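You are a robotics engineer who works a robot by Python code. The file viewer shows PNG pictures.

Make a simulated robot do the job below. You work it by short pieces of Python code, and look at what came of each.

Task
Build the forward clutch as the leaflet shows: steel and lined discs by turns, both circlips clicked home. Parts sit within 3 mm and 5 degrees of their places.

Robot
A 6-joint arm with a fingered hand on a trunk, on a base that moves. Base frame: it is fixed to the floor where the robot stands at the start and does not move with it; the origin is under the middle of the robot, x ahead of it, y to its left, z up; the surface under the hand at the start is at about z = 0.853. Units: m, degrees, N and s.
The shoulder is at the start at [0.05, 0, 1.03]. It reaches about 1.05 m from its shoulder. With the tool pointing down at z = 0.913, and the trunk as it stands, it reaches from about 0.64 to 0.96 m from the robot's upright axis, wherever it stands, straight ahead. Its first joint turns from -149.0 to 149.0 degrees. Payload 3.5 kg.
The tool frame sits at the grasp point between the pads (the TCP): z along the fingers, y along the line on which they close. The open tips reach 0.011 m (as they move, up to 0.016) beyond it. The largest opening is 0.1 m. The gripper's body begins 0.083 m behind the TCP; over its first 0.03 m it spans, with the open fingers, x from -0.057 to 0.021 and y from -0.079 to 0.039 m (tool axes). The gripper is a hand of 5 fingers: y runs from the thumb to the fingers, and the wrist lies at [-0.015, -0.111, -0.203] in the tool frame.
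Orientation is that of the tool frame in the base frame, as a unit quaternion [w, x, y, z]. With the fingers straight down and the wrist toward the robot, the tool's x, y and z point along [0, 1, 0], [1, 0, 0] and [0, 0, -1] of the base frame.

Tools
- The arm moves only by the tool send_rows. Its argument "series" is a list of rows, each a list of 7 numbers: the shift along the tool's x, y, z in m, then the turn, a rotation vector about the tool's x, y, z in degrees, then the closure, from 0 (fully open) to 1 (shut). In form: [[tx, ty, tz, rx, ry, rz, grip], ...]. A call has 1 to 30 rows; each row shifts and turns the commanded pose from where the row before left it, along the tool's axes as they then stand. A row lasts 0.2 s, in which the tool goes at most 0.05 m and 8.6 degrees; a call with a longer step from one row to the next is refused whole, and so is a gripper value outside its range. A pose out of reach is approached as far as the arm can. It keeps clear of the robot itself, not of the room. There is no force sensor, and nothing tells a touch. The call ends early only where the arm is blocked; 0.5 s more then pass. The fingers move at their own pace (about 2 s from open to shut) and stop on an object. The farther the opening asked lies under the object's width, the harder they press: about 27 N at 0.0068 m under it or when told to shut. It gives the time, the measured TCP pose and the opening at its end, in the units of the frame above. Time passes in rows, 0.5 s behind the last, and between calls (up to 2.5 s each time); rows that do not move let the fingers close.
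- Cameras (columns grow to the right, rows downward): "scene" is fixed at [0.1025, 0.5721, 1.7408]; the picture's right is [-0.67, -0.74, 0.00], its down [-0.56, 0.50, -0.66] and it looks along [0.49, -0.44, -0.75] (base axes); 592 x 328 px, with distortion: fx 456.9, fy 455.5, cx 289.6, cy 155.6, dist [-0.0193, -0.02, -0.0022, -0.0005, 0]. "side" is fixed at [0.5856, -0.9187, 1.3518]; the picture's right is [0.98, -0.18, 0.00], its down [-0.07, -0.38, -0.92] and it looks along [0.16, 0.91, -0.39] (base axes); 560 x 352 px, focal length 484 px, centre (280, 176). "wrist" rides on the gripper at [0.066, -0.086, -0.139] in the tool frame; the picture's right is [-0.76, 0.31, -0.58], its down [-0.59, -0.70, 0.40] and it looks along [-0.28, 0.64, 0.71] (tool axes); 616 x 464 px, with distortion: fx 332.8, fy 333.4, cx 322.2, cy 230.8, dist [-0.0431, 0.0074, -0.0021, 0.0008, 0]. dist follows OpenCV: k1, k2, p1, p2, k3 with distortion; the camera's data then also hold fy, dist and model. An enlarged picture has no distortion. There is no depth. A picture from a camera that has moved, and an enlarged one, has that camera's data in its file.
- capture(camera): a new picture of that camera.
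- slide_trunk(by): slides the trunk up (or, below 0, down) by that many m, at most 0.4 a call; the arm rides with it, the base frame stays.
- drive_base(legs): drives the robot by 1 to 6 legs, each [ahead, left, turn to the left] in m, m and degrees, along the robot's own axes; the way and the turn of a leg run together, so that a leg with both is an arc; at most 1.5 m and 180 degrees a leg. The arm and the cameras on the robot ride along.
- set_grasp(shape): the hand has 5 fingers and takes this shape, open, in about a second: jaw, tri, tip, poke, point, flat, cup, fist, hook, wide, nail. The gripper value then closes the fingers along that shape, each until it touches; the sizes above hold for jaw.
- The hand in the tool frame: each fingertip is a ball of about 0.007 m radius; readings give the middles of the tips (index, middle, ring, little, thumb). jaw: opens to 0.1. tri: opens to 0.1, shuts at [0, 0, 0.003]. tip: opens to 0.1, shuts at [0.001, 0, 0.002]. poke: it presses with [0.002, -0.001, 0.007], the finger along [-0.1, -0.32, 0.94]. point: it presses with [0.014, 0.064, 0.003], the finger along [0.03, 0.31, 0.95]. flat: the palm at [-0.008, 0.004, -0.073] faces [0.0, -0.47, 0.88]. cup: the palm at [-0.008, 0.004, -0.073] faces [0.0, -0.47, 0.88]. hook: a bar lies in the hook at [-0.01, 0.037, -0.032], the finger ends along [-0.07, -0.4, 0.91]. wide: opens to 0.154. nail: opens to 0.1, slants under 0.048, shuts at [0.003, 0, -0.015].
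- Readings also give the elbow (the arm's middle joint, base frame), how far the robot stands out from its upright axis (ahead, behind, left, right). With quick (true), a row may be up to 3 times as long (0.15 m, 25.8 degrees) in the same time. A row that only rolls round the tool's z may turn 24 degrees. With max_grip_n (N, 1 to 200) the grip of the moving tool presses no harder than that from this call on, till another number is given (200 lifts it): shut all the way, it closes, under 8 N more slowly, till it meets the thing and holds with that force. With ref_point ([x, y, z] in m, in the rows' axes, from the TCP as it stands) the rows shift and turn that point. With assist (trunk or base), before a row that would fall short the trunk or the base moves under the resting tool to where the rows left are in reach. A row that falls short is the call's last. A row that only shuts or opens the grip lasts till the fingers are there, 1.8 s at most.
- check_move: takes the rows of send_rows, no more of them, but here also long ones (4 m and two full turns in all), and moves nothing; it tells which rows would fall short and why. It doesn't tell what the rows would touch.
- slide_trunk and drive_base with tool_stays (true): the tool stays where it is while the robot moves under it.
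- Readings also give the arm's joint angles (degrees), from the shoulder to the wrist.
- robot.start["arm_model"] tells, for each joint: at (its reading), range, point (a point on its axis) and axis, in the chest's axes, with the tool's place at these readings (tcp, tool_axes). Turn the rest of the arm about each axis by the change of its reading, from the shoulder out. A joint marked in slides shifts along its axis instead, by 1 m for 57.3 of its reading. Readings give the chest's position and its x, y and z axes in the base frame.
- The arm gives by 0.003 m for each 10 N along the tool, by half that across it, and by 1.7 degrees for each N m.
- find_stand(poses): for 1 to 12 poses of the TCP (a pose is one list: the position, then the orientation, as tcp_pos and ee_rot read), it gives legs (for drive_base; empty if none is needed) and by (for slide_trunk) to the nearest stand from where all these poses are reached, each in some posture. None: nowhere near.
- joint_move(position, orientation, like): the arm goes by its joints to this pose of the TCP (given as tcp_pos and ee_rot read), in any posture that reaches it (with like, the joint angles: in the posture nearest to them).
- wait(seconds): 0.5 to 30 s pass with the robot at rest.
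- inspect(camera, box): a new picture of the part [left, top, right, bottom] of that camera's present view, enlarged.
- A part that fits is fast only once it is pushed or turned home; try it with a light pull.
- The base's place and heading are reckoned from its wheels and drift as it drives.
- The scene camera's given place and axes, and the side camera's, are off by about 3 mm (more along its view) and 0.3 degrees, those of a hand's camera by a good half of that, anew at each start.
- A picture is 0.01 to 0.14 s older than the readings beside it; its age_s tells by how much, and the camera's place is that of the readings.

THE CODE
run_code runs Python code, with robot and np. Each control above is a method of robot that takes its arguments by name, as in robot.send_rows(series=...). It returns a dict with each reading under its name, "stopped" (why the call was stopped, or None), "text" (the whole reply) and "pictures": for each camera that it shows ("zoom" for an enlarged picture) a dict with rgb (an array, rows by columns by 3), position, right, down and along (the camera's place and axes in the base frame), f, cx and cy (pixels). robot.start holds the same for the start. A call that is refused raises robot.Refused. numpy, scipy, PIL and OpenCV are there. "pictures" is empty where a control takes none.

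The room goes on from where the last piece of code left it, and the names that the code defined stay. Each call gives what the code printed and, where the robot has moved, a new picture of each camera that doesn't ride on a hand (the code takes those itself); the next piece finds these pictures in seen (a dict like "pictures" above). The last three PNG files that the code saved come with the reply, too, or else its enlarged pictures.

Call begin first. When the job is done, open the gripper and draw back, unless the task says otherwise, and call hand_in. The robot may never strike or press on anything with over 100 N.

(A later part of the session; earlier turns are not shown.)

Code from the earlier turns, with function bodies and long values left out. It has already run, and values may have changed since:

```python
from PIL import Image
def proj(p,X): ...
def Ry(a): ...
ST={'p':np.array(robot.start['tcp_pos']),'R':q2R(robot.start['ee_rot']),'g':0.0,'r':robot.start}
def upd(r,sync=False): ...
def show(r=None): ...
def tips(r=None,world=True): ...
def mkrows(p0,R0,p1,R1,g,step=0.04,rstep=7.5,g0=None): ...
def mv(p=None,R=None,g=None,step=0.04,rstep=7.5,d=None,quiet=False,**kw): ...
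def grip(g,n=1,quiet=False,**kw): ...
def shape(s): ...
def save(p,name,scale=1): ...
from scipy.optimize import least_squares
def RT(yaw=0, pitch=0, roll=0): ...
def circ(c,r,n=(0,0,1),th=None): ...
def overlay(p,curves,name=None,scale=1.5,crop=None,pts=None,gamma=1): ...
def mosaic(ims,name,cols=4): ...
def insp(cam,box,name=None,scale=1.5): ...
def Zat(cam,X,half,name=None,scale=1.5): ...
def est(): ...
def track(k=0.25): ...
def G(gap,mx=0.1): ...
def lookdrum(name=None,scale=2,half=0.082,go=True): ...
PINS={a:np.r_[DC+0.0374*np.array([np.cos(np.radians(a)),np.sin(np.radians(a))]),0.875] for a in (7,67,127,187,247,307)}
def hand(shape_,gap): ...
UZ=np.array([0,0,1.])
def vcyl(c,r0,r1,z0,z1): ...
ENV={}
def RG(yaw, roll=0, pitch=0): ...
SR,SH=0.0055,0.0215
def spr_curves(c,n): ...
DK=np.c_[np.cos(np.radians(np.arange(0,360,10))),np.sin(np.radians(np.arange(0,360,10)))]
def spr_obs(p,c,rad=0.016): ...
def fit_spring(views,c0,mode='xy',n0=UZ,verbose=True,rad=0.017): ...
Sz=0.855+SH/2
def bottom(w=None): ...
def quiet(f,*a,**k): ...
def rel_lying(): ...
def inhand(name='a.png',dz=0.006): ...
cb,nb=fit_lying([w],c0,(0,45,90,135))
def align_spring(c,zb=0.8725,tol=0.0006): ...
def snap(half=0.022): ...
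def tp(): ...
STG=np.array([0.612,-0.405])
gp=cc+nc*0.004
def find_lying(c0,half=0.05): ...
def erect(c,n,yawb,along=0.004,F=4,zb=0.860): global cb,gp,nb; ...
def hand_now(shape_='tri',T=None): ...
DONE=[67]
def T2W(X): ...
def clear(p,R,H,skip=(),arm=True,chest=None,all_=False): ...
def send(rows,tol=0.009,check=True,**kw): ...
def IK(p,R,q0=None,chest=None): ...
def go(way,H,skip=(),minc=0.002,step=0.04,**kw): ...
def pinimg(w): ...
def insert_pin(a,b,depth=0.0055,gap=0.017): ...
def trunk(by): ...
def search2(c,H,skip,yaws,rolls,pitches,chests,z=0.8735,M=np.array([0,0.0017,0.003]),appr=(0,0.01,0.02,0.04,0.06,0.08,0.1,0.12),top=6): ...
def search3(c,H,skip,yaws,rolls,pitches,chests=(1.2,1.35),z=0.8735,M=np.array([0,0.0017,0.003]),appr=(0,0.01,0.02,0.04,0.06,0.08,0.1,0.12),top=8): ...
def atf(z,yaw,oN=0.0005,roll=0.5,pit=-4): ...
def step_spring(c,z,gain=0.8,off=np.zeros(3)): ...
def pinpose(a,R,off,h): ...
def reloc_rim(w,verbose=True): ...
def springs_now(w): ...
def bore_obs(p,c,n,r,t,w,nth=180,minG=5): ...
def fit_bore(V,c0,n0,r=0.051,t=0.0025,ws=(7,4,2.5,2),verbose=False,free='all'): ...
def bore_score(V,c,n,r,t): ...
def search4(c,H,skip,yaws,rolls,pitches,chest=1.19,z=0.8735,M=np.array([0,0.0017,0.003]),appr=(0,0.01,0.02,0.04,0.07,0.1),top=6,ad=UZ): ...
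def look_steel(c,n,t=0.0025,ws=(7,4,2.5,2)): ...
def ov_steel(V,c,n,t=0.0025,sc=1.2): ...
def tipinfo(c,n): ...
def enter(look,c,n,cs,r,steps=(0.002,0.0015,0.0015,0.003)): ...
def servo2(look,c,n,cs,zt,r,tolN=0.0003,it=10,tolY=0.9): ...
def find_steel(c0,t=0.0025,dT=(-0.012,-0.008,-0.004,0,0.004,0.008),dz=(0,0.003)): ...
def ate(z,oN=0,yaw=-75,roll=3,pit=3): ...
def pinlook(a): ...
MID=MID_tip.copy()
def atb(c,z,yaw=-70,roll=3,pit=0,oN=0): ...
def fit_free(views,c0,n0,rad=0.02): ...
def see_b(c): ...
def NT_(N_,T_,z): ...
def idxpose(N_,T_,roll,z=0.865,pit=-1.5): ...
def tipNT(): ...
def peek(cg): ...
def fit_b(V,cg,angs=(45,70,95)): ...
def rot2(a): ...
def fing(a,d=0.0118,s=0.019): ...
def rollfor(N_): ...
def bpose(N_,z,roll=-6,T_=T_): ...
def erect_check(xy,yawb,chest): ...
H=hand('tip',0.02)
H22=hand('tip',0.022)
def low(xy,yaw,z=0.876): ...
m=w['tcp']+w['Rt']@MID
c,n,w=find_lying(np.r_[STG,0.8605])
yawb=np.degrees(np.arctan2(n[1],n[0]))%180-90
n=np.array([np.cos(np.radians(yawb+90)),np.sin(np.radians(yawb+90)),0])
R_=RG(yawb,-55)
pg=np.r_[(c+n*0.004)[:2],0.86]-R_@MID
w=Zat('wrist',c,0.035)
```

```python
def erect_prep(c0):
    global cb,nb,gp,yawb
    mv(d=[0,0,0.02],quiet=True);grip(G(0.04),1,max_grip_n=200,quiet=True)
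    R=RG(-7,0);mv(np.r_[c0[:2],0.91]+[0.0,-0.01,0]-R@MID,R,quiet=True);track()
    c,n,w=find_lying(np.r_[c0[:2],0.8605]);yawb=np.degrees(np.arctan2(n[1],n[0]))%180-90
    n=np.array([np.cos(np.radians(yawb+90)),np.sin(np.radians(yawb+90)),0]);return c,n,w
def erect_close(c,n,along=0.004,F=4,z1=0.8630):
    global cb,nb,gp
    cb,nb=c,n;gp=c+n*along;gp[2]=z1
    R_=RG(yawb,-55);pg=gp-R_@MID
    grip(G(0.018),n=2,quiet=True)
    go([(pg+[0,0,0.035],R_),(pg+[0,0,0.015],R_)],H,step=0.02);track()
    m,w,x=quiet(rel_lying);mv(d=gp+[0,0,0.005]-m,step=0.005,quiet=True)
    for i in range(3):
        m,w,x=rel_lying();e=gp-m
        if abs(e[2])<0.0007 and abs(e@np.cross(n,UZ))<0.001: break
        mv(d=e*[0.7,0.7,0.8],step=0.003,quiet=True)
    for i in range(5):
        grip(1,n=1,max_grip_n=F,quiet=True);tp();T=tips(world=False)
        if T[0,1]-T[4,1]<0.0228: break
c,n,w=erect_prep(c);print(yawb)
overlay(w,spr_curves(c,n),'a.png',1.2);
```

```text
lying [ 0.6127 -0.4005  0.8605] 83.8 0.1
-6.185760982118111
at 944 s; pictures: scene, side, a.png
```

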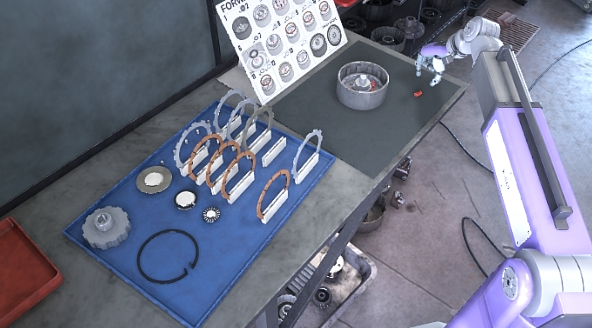

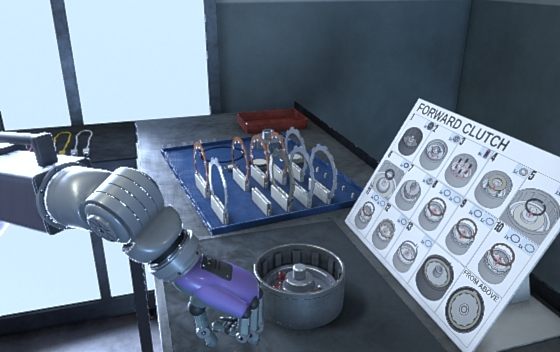

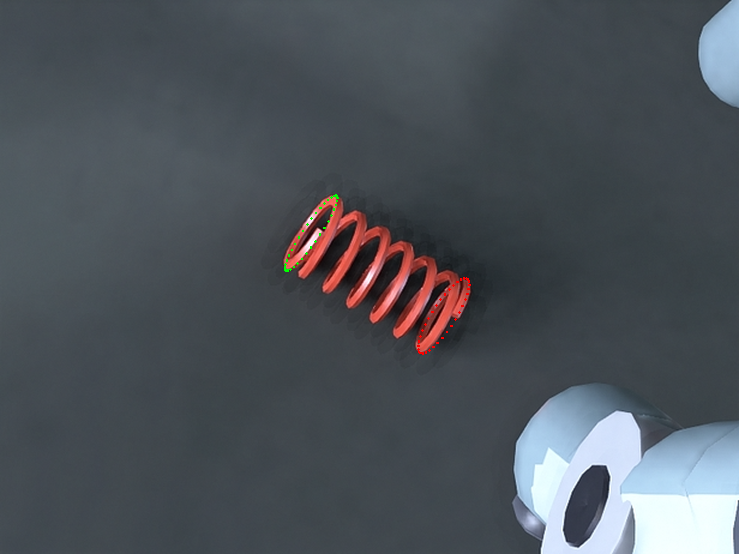

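```python
erect_close(c,n);ia=snap(0.025)
mv(d=[0,0,-0.0035],step=0.002,quiet=True);tp();w=est();print('pinch z',(w['tcp']+w['Rt']@MID)[2]);ib=snap(0.025)
mosaic([ia,ib],'a.png',2)
cs_,ns_=fit_free([Zat('wrist',c,0.025),Zat('scene',c,0.025)],c,n);T=tips(world=False)@w['Rt'].T+w['tcp'];print(T[[0,4]])
```

```text
path clearance (0.0096, 'wall', (10, 28, -84), array([ 0.614, -0.394,  0.88 ])) IK bad [] 0 end q [ 25.6  87.6   0.    2.4 -44.5 -36.5 -15.2]
shift [ 1.7815 -0.0756 -0.6224] pinch-goal mm [1.4 0.3 6.3]
shift [-0.1669  2.267   0.0433] pinch-goal mm [ 1.3 -0.8 -0.1]
shift [0.0529 4.4559 0.6136] pinch-goal mm [ 1.5 -3.1 -1.3]
960.4 gap 0.0074 idx [ 0.6 12.5  3.5] thumb [ 0.6 -6.5  2.5] mid [ -9.1 -11.8 -35.2]
961.3 gap 0.0125 idx [ 0.6 12.5  3.5] thumb [ 0.6 -6.5  2.5] mid [ -7.9 -12.7 -39.5]
pinch z 0.8621247446380391
spring [ 0.6158 -0.3922  0.8589] [-0.3498  0.9149  0.2016] 0.17
[[ 0.6257 -0.394   0.8617]
 [ 0.6069 -0.3911  0.8622]]
at 961 s; pictures: scene, side, a.png
```

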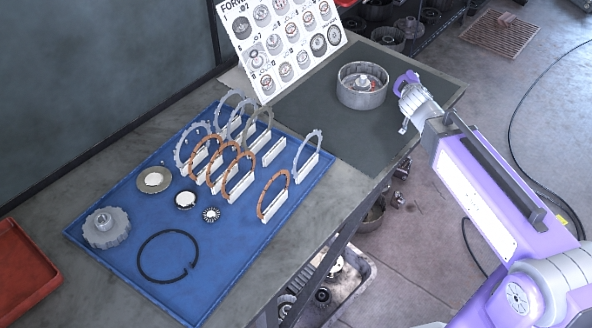

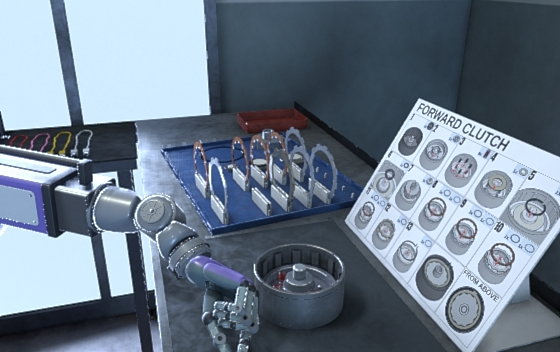

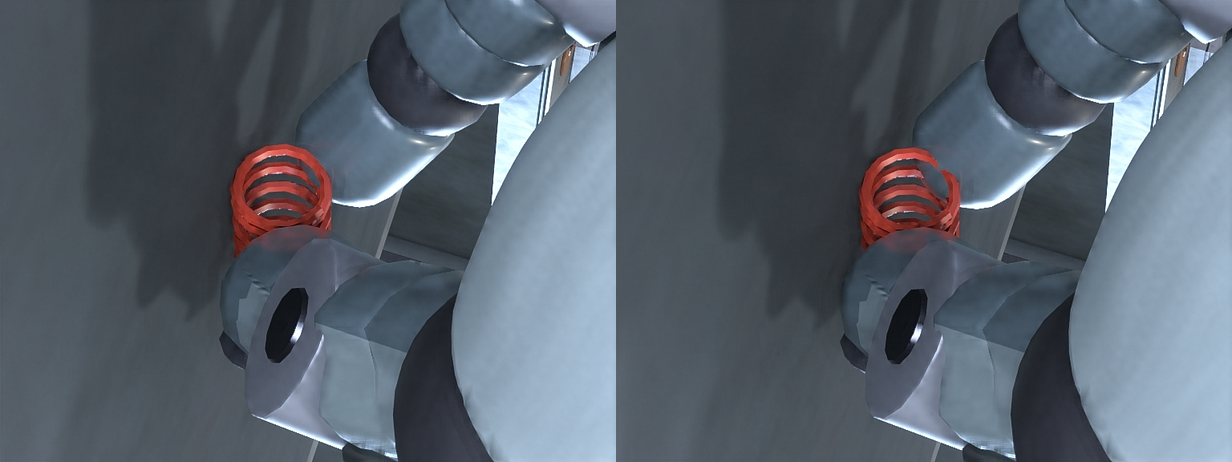

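```python
grip(G(0.036),2,max_grip_n=200,quiet=True);c,n,w=erect_prep(c);print(yawb)
def lat_vert(c,n):
    w=Zat('wrist',c,0.028);o=spr_obs(w,c,0.022);l=np.cross(n,UZ)
    def f(x):
        X=np.vstack(spr_curves(c+(x[0]*l+x[1]*UZ)*1e-3,n));return np.r_[((proj(w,X)@DK.T).max(0)-o[0])/o[1]*1000,x*0.1]
    x=least_squares(f,np.zeros(2),loss='soft_l1',f_scale=0.3).x*1e-3
    T=tips(world=False)@w['Rt'].T+w['tcp'];m=(T[0]+T[4])/2;d=m-(c+x[0]*l+x[1]*UZ)
    print('pinch rel spring: lateral %.1f vertical %.1f along %.1f | cam shift'%(d@l*1000,d[2]*1000,d@n*1000),np.round(x*1000,1),'cmd z',(ST['p']+ST['R']@MID)[2].round(4));return d,l
R_=RG(yawb,-55);gp=c+n*0.004;pg=gp-R_@MID
grip(G(0.015),n=2,quiet=True);tp()
go([(pg+[0,0,0.035],R_),(pg+[0,0,0.014],R_)],H,step=0.02);track()
for i in range(3):
    d,l=lat_vert(c,n)
    if abs(d@l)<0.0006 and abs(d@n-0.004)<0.0015: break
    mv(d=-0.7*(d@l)*l-0.7*(d@n-0.004)*n,quiet=True)
mv(d=[0,0,0.003-d[2]],step=0.004,quiet=True);d,l=lat_vert(c,n)
mv(d=-0.6*(d@l)*l+[0,0,-0.002-d[2]],step=0.003,quiet=True);d,l=lat_vert(c,n);tp()
save(snap(0.025),'a.png')
```

```text
lying [ 0.6152 -0.4009  0.8605] 84.8 0.1
-5.150744653786205
972.8 gap 0.0131 idx [ 1.6 13.6  3.3] thumb [  0.6 -15.3   3. ] mid [ -8.9 -12.8 -32. ]
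path clearance (0.0085, 'wall', (10, 28, -84), array([ 0.616, -0.395,  0.88 ])) IK bad [] 0 end q [ 25.8  87.1   0.    2.4 -43.8 -35.3 -16.2]
pinch rel spring: lateral -2.7 vertical 13.7 along 4.2 | cam shift [ 0.8 -1.6] cmd z 0.8742
pinch rel spring: lateral 0.1 vertical 13.1 along 4.0 | cam shift [ 0.9 -0.8] cmd z 0.8742
pinch rel spring: lateral -1.7 vertical 3.0 along 3.5 | cam shift [ 0.9 -1.8] cmd z 0.8641
pinch rel spring: lateral 0.0 vertical -0.2 along 4.5 | cam shift [ 1.  -1.2] cmd z 0.859
978.0 gap 0.0136 idx [ 1.6 13.6  3.3] thumb [ -1.1 -15.7   3.1] mid [ -8.9 -12.8 -32. ]
at 978 s; pictures: scene, side, a.png
```

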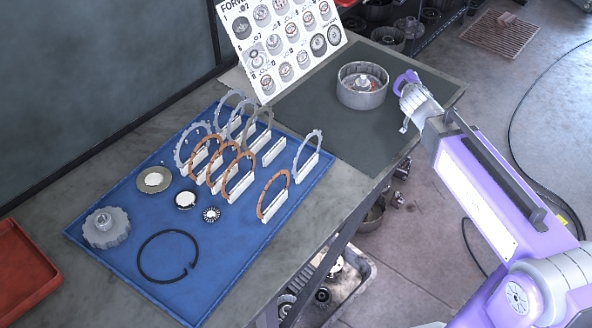

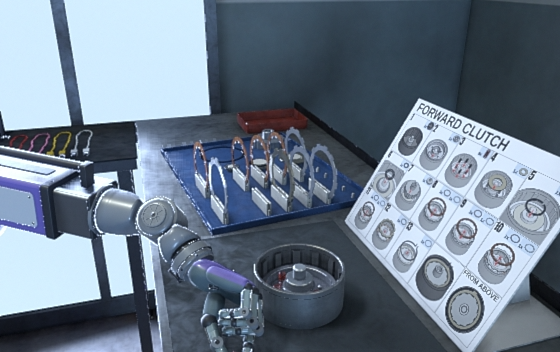

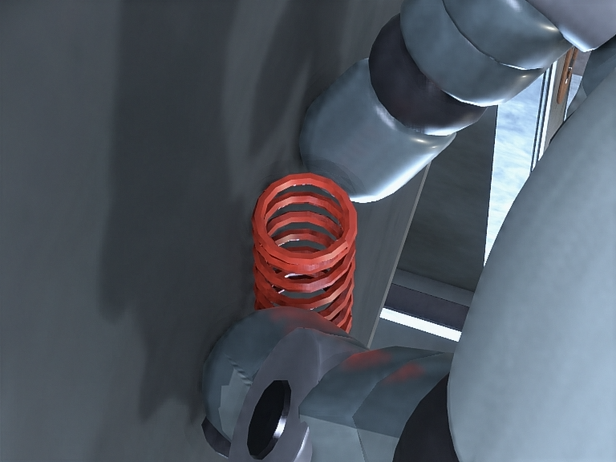

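```python
def erect_go(along=0.0045,zb=0.8605):
    m0=ST['p']+ST['R']@MID;R0=ST['R'];m0[2]=zb;hb=0.855+SH/2+along+0.001-zb
    p0=m0+[0,0,0.007]-R0@MID;rows=mkrows(ST['p'],R0,p0,R0,1);Rp=R0
    for k in range(1,6):
        Rk=R0@Ry(90*k/5);pk=m0+[0,0,min(0.007+0.006*k,hb+0.003)]-Rk@MID
        rows+=mkrows(p0,Rp,pk,Rk,1,0.1,25);p0,Rp=pk,Rk
    rows+=mkrows(p0,Rp,p0-[0,0,0.0025],Rp,1)
    send(rows,quick=True);tp();i1=snap(0.03)
    grip(G(0.03),n=2,max_grip_n=200,quiet=True);tp()
    mv(d=[0,0,0.02],step=0.005,quiet=True);return i1
for i in range(4):
    grip(1,n=1,max_grip_n=5,quiet=True);tp();T=tips(world=False);D_=T[0,1]-T[4,1]
    if D_<0.023: break
i0=snap(0.025);lat_vert(c,n)
if 0.0203<D_<0.0245:
    i1=erect_go();mosaic([i0,i1,Zat('wrist',np.r_[gp[:2],0.865],0.04)['rgb'],Zat('scene',np.r_[gp[:2],0.865],0.04)['rgb']],'a.png',2)
else: save(i0,'a.png')
```

```text
978.7 gap 0.014 idx [ 0.8 11.9  2.6] thumb [ -2.5 -10.9   3.5] mid [ -8.9 -12.8 -32. ]
pinch rel spring: lateral -1.7 vertical 1.6 along 3.9 | cam shift [ 4.3 -1.8] cmd z 0.859
980.7 gap 0.0039 idx [2.5 9.8 1.5] thumb [-1.5 -9.6  3.2] mid [ -8.  -14.6 -43.4]
982.5 gap 0.0332 idx [ 0.3 22.5  4.1] thumb [ -0.5 -23.    1.4] mid [ -8.7 -11.  -33.1]
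at 984 s; pictures: scene, side, a.png
```

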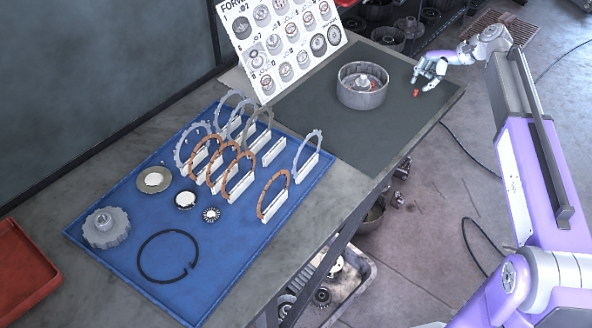

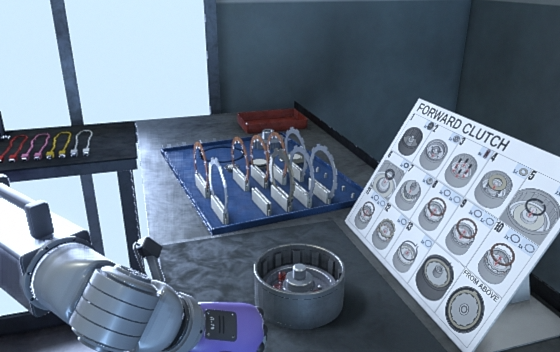

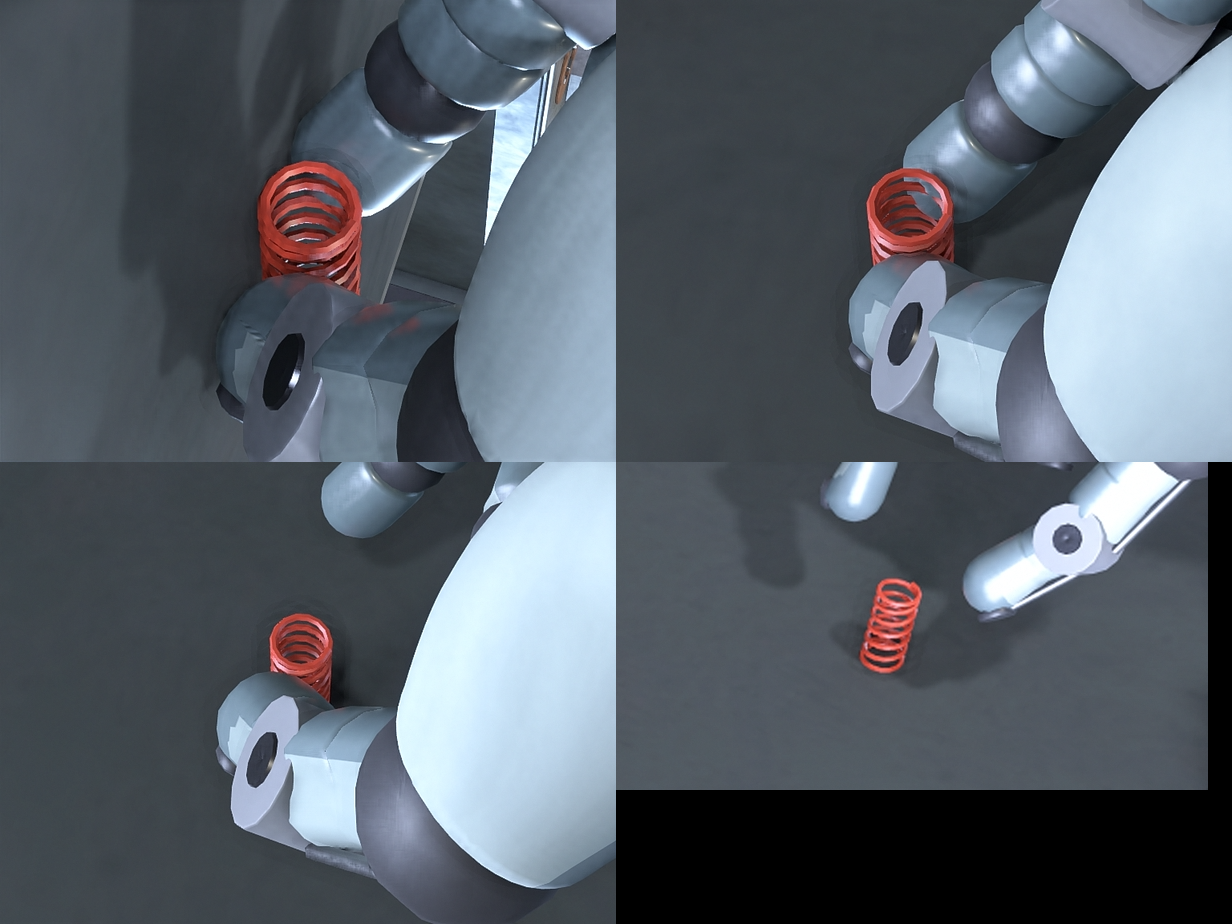

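```python
cs_,_=fit_spring([Zat('scene',np.r_[gp[:2],Sz],0.03)],np.r_[gp[:2],Sz],rad=0.022)
R=RG(-45,-2,0);mv(d=[0,0,0.03],quiet=True);mv(np.r_[cs_[:2],0.94],R,quiet=True)
shape('tri');grip(G(0.019),3,quiet=True);tp();MID=np.array([0,0.0017,0.003])
mv(np.r_[cs_[:2],0.895]-R@MID,R,step=0.015,quiet=True);track()
c=step_spring(cs_,0.885)
c,ok=align_spring(c,zb=0.8742,tol=0.0007);print(ok)
if ok:
    for i in range(3): grip(1,n=2,max_grip_n=4,quiet=True)
    tp();mv(d=[0,0,0.006],step=0.003,quiet=True);tp();mv(d=[0,0,0.02],step=0.01,quiet=True);ct,nt=inhand()
```

```text
spring [ 0.6183 -0.3933  0.8658] axis [0. 0. 1.] views 1 mad mm 0.07
989.7 gap 0.0194 idx [ 8.6 17.   4.6] thumb [  0.5 -18.2   2.1] mid [-9.1 17.4  3.8]
spring [ 0.6179 -0.3931] minus pinch mm [ 0.3 -0. ] pinch z 0.894
err tool mm [-1.3  0.1] z 0.8763
err tool mm [ 0.4 -0. ] z 0.8745
True
996.4 gap 0.0039 idx [ 7.8 13.6  3.1] thumb [ 0.4 -7.3  2.8] mid [-9.   5.5  4. ]
997.2 gap 0.0038 idx [ 7.8 13.6  3.1] thumb [ 0.4 -7.3  2.8] mid [-9.   5.5  4. ]
spring [ 0.6205 -0.3952  0.8896] axis [0.0175 0.0728 0.9972] views 3 mad mm 0.41
in tool [0.0013 0.0032 0.0129] [ 0.0321 -0.0415 -0.9986] gap 0.0038
at 998 s; pictures: scene, side, a.png
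```

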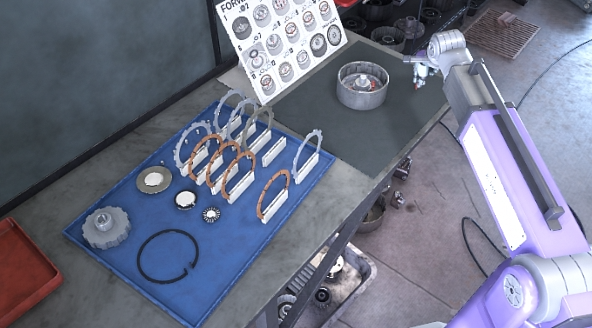

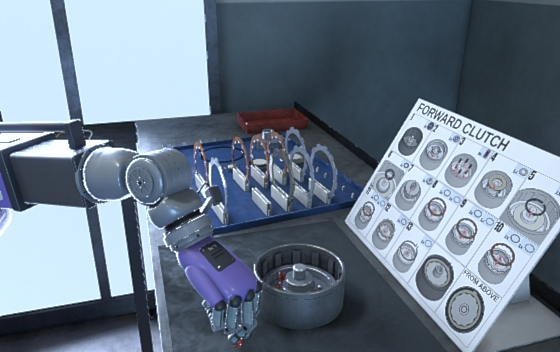

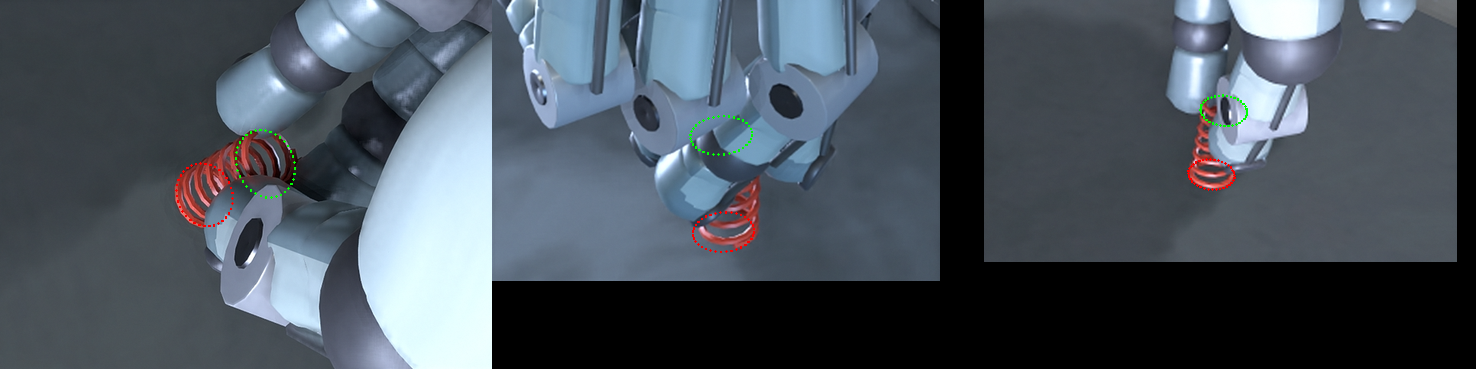

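```python
upd(robot.wait(seconds=3));tp();ct,nt=inhand()
Hn=hand_now();Ho=hand('tri',0.018);a=7;ua=np.array([np.cos(np.radians(a)),np.sin(np.radians(a)),0])
for yaw in (-80,-70,-60,-50):
    for roll in (-3,0,3):
      R=RG(yaw,roll,0);p=pinpose(a,R,0.0005,-0.004)
      q,ok=IK(p,R);q2,ok2=IK(p+[0,0,0.05],R,q)
      print(a,yaw,roll,clear(p,R,Hn,all_=True)[:2],'open',clear(p,R,Ho,all_=True)[:1],ok,ok2)
```

```text
1001.0 gap 0.0038 idx [ 7.8 13.6  3.1] thumb [ 0.4 -7.3  2.8] mid [-9.   5.5  4. ]
spring [ 0.6226 -0.3988  0.8859] axis [ 0.0787 -0.6861  0.7232] views 3 mad mm 0.93
in tool [-0.0006  0.007   0.0166] [-0.4531  0.5383 -0.7106] gap 0.0038
7 -80 -3 [(-0.0034, 'post', (-9, 6, 4)), (0.0027, 'collar', (-9, 6, 4))] open [(0.0008, 'post', (-9, 16, 4))] True True
7 -80 0 [(-0.0044, 'post', (-9, 6, 4)), (0.0021, 'collar', (-9, 6, 4))] open [(-0.0001, 'post', (-9, 16, 4))] True True
7 -80 3 [(-0.0054, 'post', (-9, 6, 4)), (0.0013, 'collar', (-9, 6, 4))] open [(-0.001, 'post', (-9, 16, 4))] True True
7 -70 -3 [(-0.0019, 'post', (-9, 6, 4)), (0.0027, 'collar', (-9, 6, 4))] open [(0.0037, 'pisring', (9, 16, 3))] True True
7 -70 0 [(-0.0029, 'post', (-9, 6, 4)), (0.0021, 'collar', (-9, 6, 4))] open [(0.0033, 'post', (-9, 16, 4))] True True
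7 -70 3 [(-0.0038, 'post', (-9, 6, 4)), (0.0013, 'collar', (-9, 6, 4))] open [(0.0025, 'collar', (-9, 16, 4))] True True
7 -60 -3 [(-0.0001, 'post', (-9, 6, 4)), (0.0029, 'collar', (-9, 6, 4))] open [(0.0024, 'post', (0, -16, 3))] True True
7 -60 0 [(-0.001, 'post', (-9, 6, 4)), (0.0021, 'collar', (-9, 6, 4))] open [(0.0013, 'post', (0, -16, 3))] True True
7 -60 3 [(-0.0017, 'post', (-9, 6, 4)), (0.0013, 'collar', (-9, 6, 4))] open [(-0.0001, 'post', (0, -20, -4))] True True
7 -50 -3 [(0.0004, 'post', (0, -11, -4)), (0.0033, 'pisring', (8, 14, 3))] open [(-0.0009, 'post', (0, -20, -4))] True True
7 -50 0 [(-0.001, 'post', (0, -11, -4)), (0.0026, 'collar', (-9, 6, 4))] open [(-0.0023, 'post', (0, -20, -4))] True True
7 -50 3 [(-0.0024, 'post', (0, -11, -4)), (0.0017, 'collar', (-9, 6, 4))] open [(-0.0038, 'post', (0, -20, -4))] True True
at 1001 s; pictures: scene, side, a.png
```

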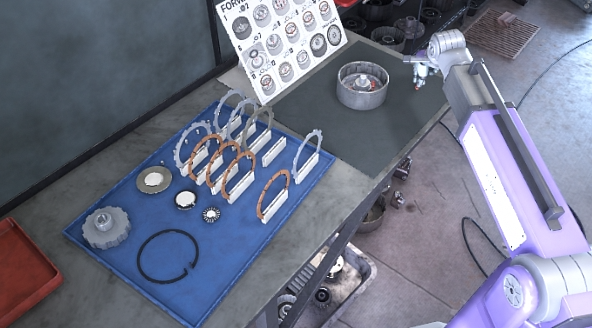

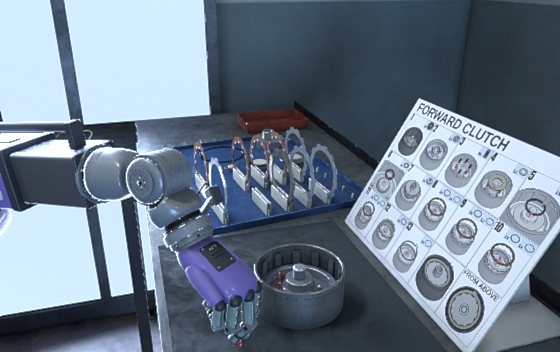

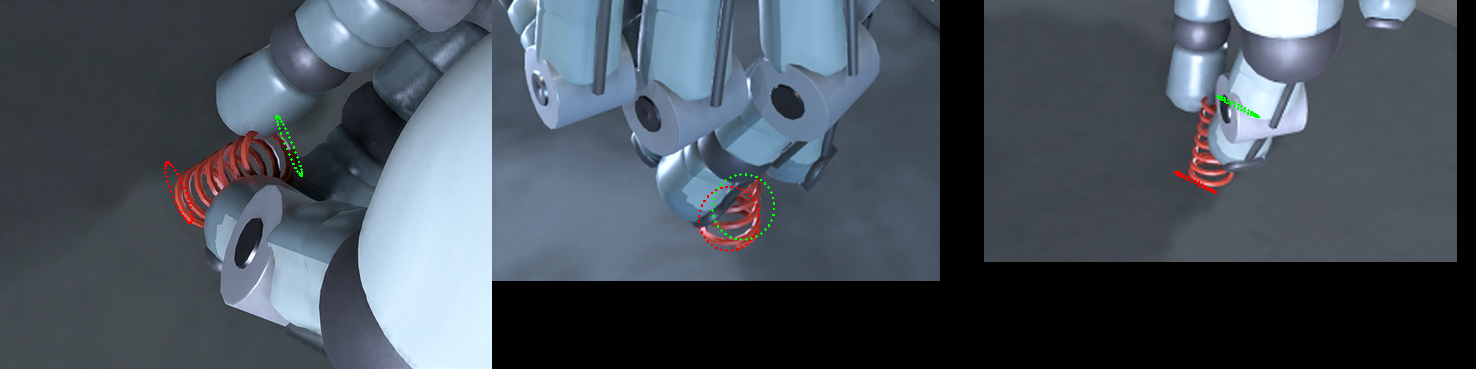

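```python
ct=np.array([0.0013,0.0032,0.0127]);nt=np.array([0.03,-0.03,-1]);nt/=np.linalg.norm(nt)
out=[]
for yaw in (-80,-75,-70,-65,-60,-55):
    for roll in (-3,-1,1,3):
      R=RG(yaw,roll,-1);p=pinpose(a,R,0.0005,-0.004)
      out.append((min(clear(p,R,Hn),clear(p,R,Ho)),yaw,roll))
out.sort(key=lambda o:-o[0][0]);print(out[:4])
R=RG(out[0][1],out[0][2],-1)
go([(ST['p']+[0,0,0.07],ST['R']),(pinpose(a,R,0.002,0.075),R),(pinpose(a,R,0.002,0.03),R)],Hn,step=0.025);track();tp()
w=Zat('wrist',PINS[a]+[0,0,0.012],0.055);b=bottom(w);print(np.round((b-PINS[a])*1000,1));save(pinimg(w),'a.png')
```

```text
[((0.0014, 'wall', (-10, 40, -33)), -55, -3), ((0.0014, 'post', (-9, 5, 4)), -55, -1), ((0.0013, 'post', (-9, 6, 4)), -60, -3), ((0.0009, 'post', (-9, 6, 4)), -55, 1)]
path clearance (0.0098, 'wall', (8, 14, 3), array([ 0.769, -0.272,  0.928])) IK bad [] 0 end q [ 15.9  98.6   0.   11.9 -25.1 -72.3  40.2]
1005.3 gap 0.0023 idx [ 8.7 14.   3.5] thumb [-0.4 -5.8  3.2] mid [-9.7  3.6  3.5]
[ 5.4  0.3 30.7]
at 1005 s; pictures: scene, side, a.png
```

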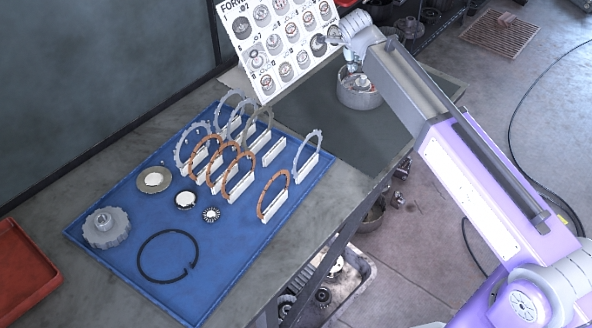

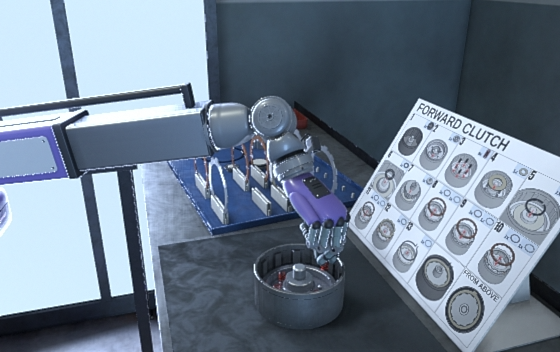

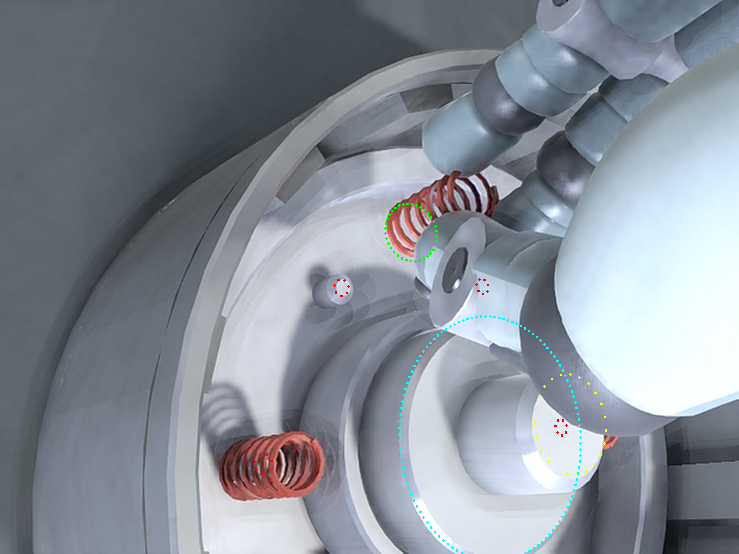

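```python
RELOC=reloc_rim
w,b=pinlook(a)
mv(d=(PINS[a]+0.002*ua+[0,0,0.016]-b)*[0.8,0.8,1],step=0.006,quiet=True);w,b=pinlook(a)
mv(d=(PINS[a]+0.0015*ua+[0,0,0.004]-b)*[0.7,0.7,1],step=0.004,quiet=True)
for i in range(5):
    w,b=pinlook(a);e=PINS[a]+0.0003*ua+[0,0,0.0022]-b
    if np.linalg.norm(e[:2])<0.0007 and e[2]>-0.0015: break
    mv(d=e*0.6,quiet=True)
i0=pinimg(w);z=Zat('wrist',PINS[a]+[0,0,0.008],0.025);tp()
mosaic([i0,overlay(z,[spr_curves(z['tcp']+z['Rt']@ct,z['Rt']@nt)[0]],None,1.2,gamma=0.9)],'a.png',2)
```

```text
rim fix mm [ 0.5 -1.1] bottom-pin mm [ 5.9 -0.8 30.7]
rim fix mm [ 0.6 -1.4] bottom-pin mm [ 1.4  0.3 15.8]
rim fix mm [ 1.6 -0.5] bottom-pin mm [ 1.3 -0.7  3.5]
rim fix mm [ 1.  -1.3] bottom-pin mm [0.7 0.8 3.4]
rim fix mm [ 0.8 -0.3] bottom-pin mm [0.9 0.4 2.4]
1008.0 gap 0.0023 idx [ 8.7 14.   3.5] thumb [-0.4 -5.8  3.2] mid [-9.7  3.6  3.5]
at 1008 s; pictures: scene, side, a.png
```

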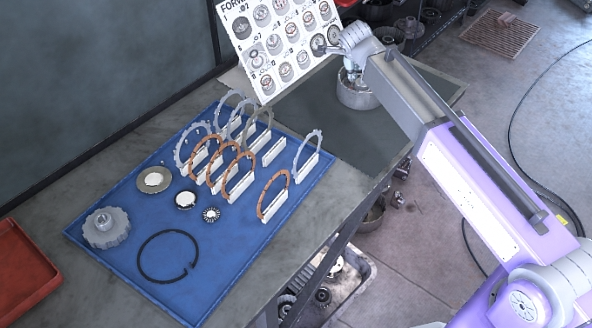

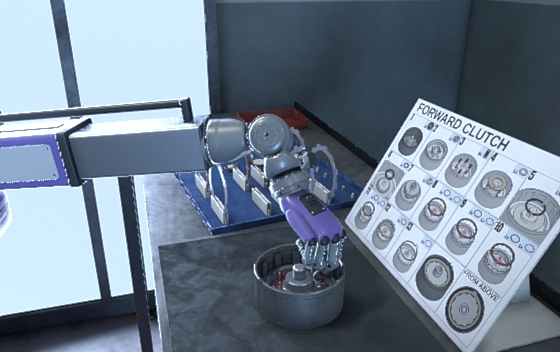

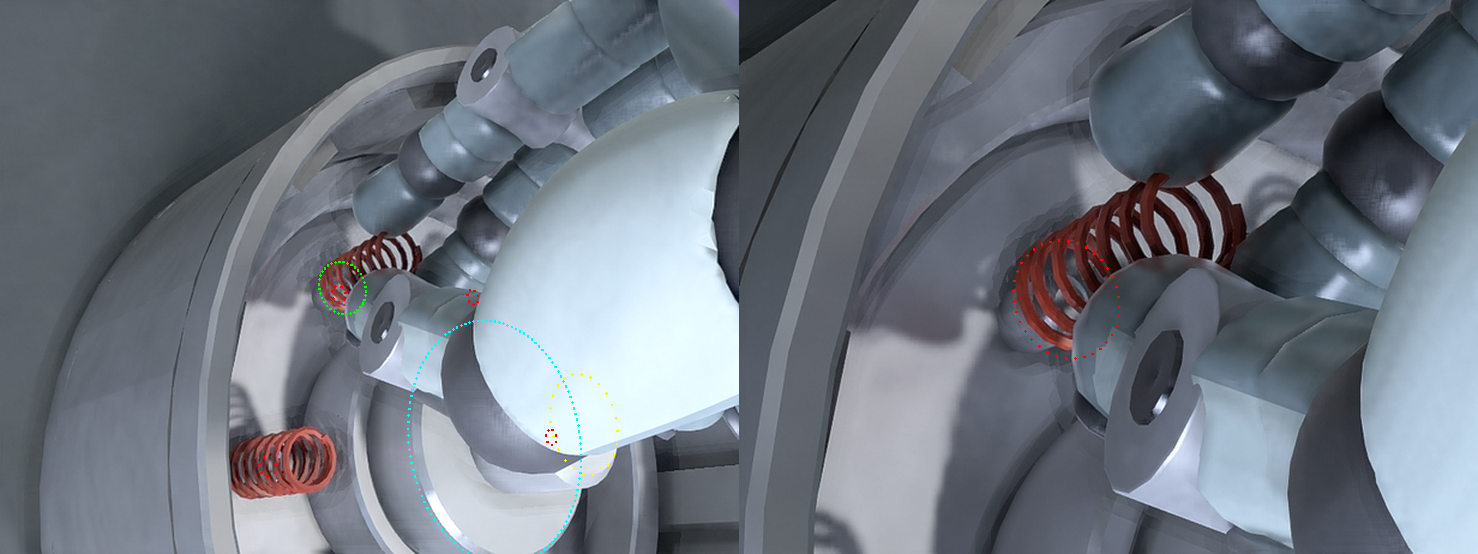

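```python
mv(d=[-0.0009,0.0003,0],quiet=True);w,b=pinlook(a)
i1=insert_pin(a,b,depth=0.005);tp()
z=Zat('wrist',PINS[a]+[0,0,0.008],0.025)
mosaic([i1,overlay(z,[spr_curves(z['tcp']+z['Rt']@ct,z['Rt']@nt)[0]],None,1.2,gamma=0.9)],'a.png',2)
```

```text
rim fix mm [ 1.4 -0.3] bottom-pin mm [-0.6  1.4  2.9]
t 1009.8 tcp [ 0.7651 -0.2702  0.8955] err mm [0.3 0.9 3.1] rot err [-0.3 -0.1  0.3] gap 0.0019 J [15.9, 95.9, 0.0, 11.3, -25.7, -69.5, 41.1] stopped None
rim fix mm [ 1.1 -1.3] bottom-pin mm [-0.8  0.3 -2.5]
slip in hand mm [-1.7  3.2  3.5]
1009.8 gap 0.0019 idx [ 8.7 14.   3.5] thumb [ 0.8 -6.3  2.8] mid [-8.9  4.4  3.1]
at 1010 s; pictures: scene, side, a.png
```

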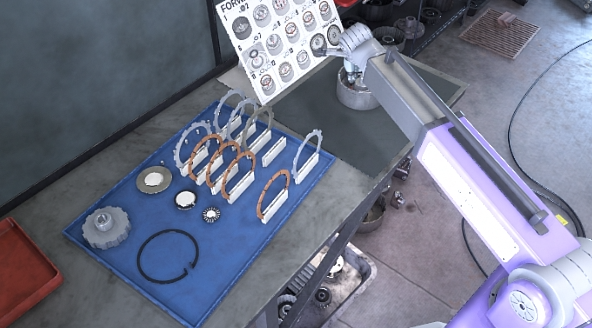

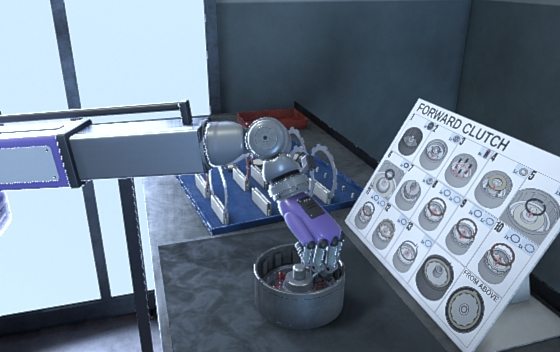

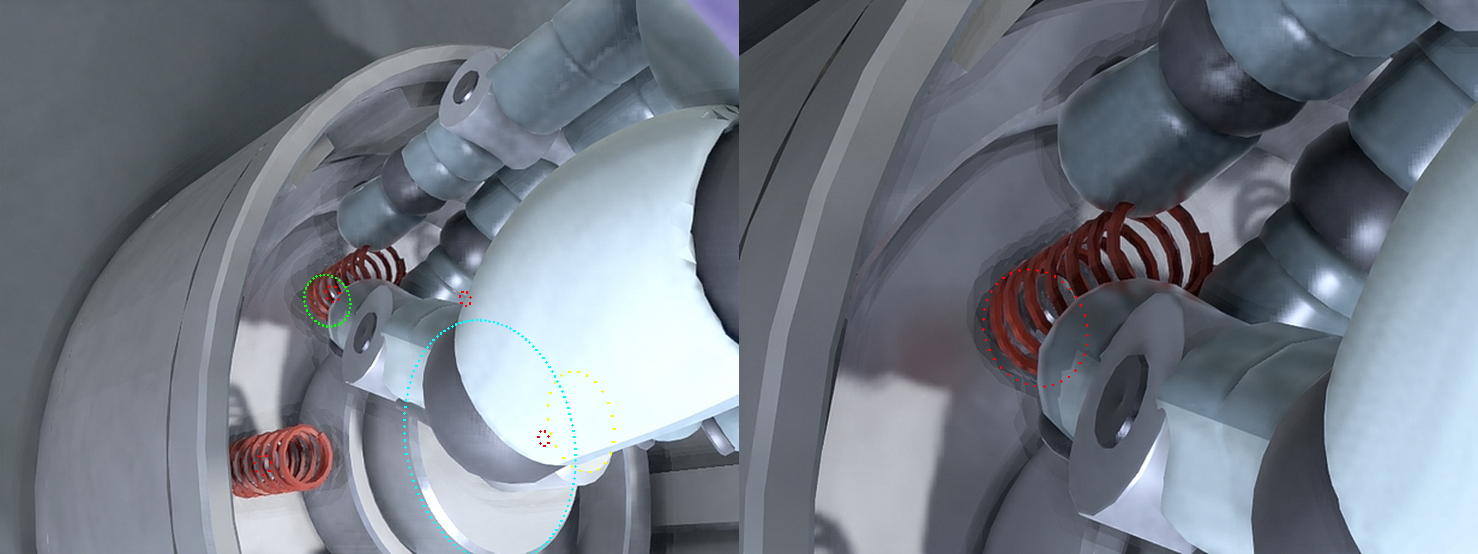

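```python
grip(G(0.019),n=2,max_grip_n=200,quiet=True);tp();z=Zat('wrist',PINS[a]+[0,0,0.008],0.025)
mv(d=[0,0,0.012],step=0.003,quiet=True);mv(d=[0,0,0.03],step=0.012,quiet=True);mv(d=[0,0,0.04],quiet=True)
grip(G(0.04),1,quiet=True)
DONE.append(7) if isinstance(DONE,list) else DONE.add(7)
ENV['p7']=vcyl(PINS[7],0,0.0056,0.86,0.8885)
w=lookdrum();springs_now(w)
mosaic([z['rgb'],overlay(w,[np.vstack([circ(P_,0.0017,th=np.linspace(0,6.28,8)) for P_ in PINS.values()])],None,1.5,gamma=0.8)],'a.png',2)
```

```text
1011.8 gap 0.021 idx [ 9.3 20.4  3.8] thumb [  0.  -17.7   3.2] mid [-9.1 17.4  3. ]
reloc shift mm [ 0.7801  0.0024 -0.4435]
{7: array([ 1.5, -0.7]), 67: array([ 0.4, -0.2]), 127: array([ 0.5, -1. ]), 187: array([-0.1, -0.4]), 247: array([ 0.9, -1. ]), 307: array([ 0.2, -1.4])}
at 1018 s; pictures: scene, side, a.png
```

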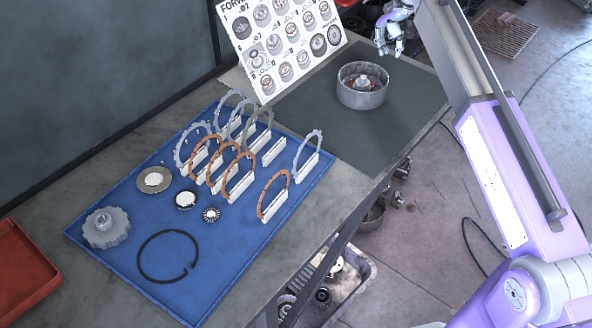

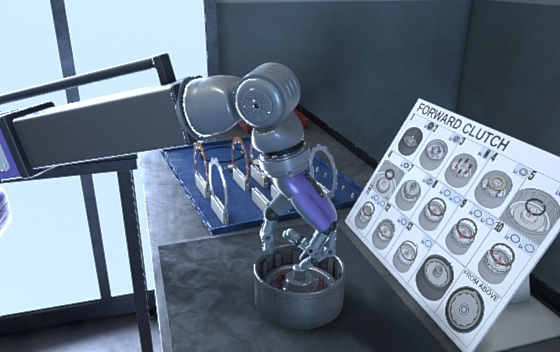

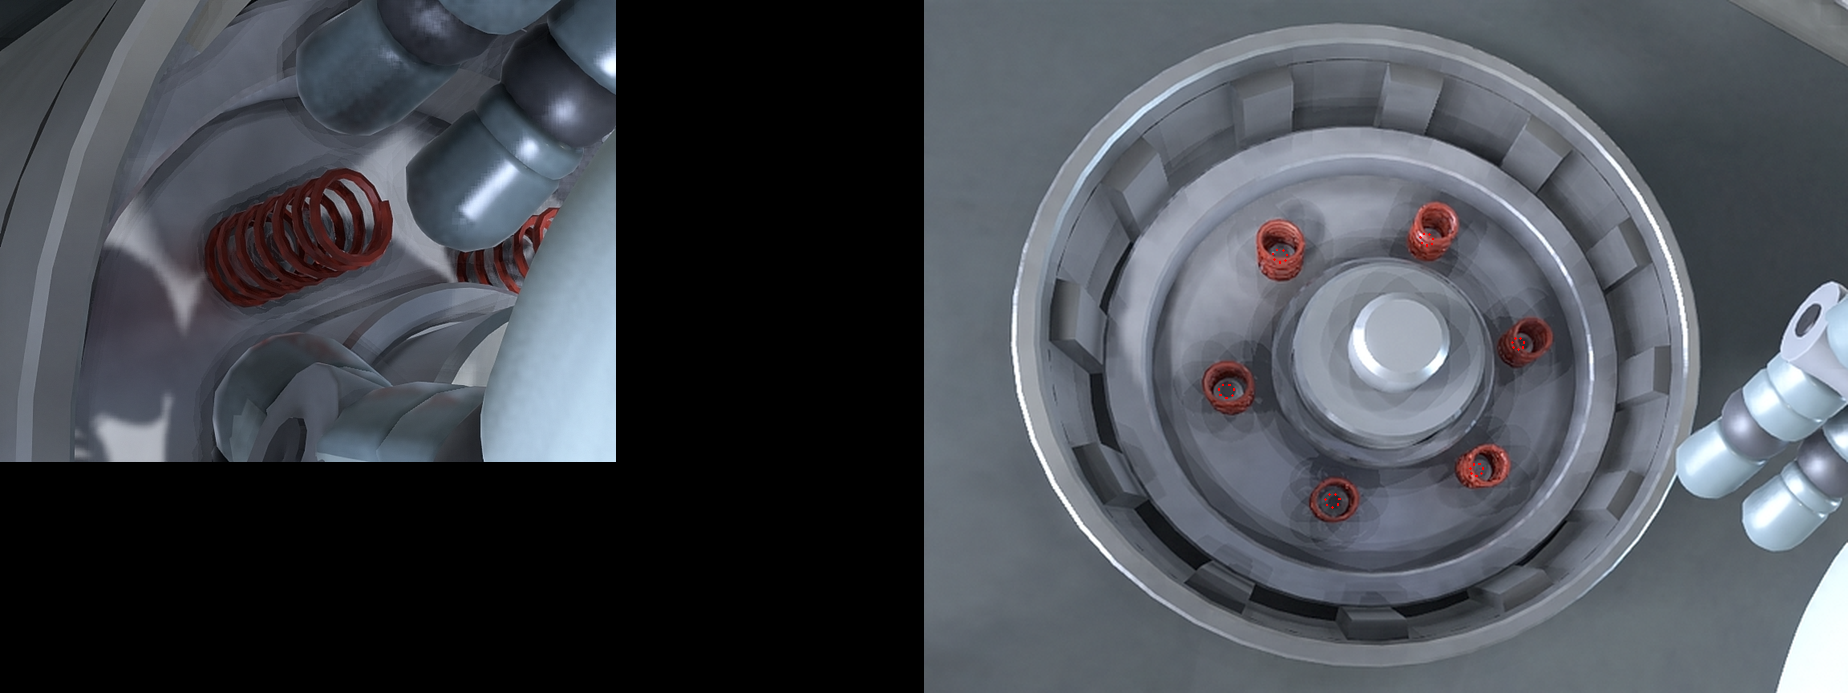

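```python
cR=T2W(np.array([0.8206,0.3174,0.8668]));cK=T2W(np.array([0.7163,0.3053,0.866]));cB=T2W(np.array([0.6367,0.296,0.866]));cH=T2W(np.array([0.79,0.475,0.877]));print(cR,cK,cB,cH)
mv([0.68,-0.2,1.08],RG(0,0,0),quiet=True)
lf=insp('side',[345,130,520,240]);lf2=insp('side',[455,150,560,220])
go([(np.array([0.72,0.15,1.08]),RG(15,0,0)),(np.array([0.80,0.28,1.04]),RT(20,-10))],hand('tri',0.04));track()
V=[Zat('wrist',cR,0.055),Zat('wrist',cK,0.04),Zat('wrist',cB,0.035),Zat('scene',cR,0.045),Zat('scene',cK,0.03),Zat('scene',cB,0.03)]
mosaic([v['rgb'] for v in V],'a.png',3);mosaic([np.array(Image.fromarray(l['rgb']).resize((840,528),Image.LANCZOS)) for l in (lf,lf2)],'b.png',2)
```

```text
[0.8502 0.349  0.8668] [0.7482 0.3239 0.866 ] [0.6704 0.3046 0.866 ] [0.8    0.5015 0.877 ]
path clearance (0.0456, 'S2', (-9, 27, 4), array([0.793, 0.269, 1.043])) IK bad [] 0 end q [-19.3 107.4   0.   16.2   0.3 -80.4  -0.7]
at 1024 s; pictures: scene, side, a.png, b.png
```

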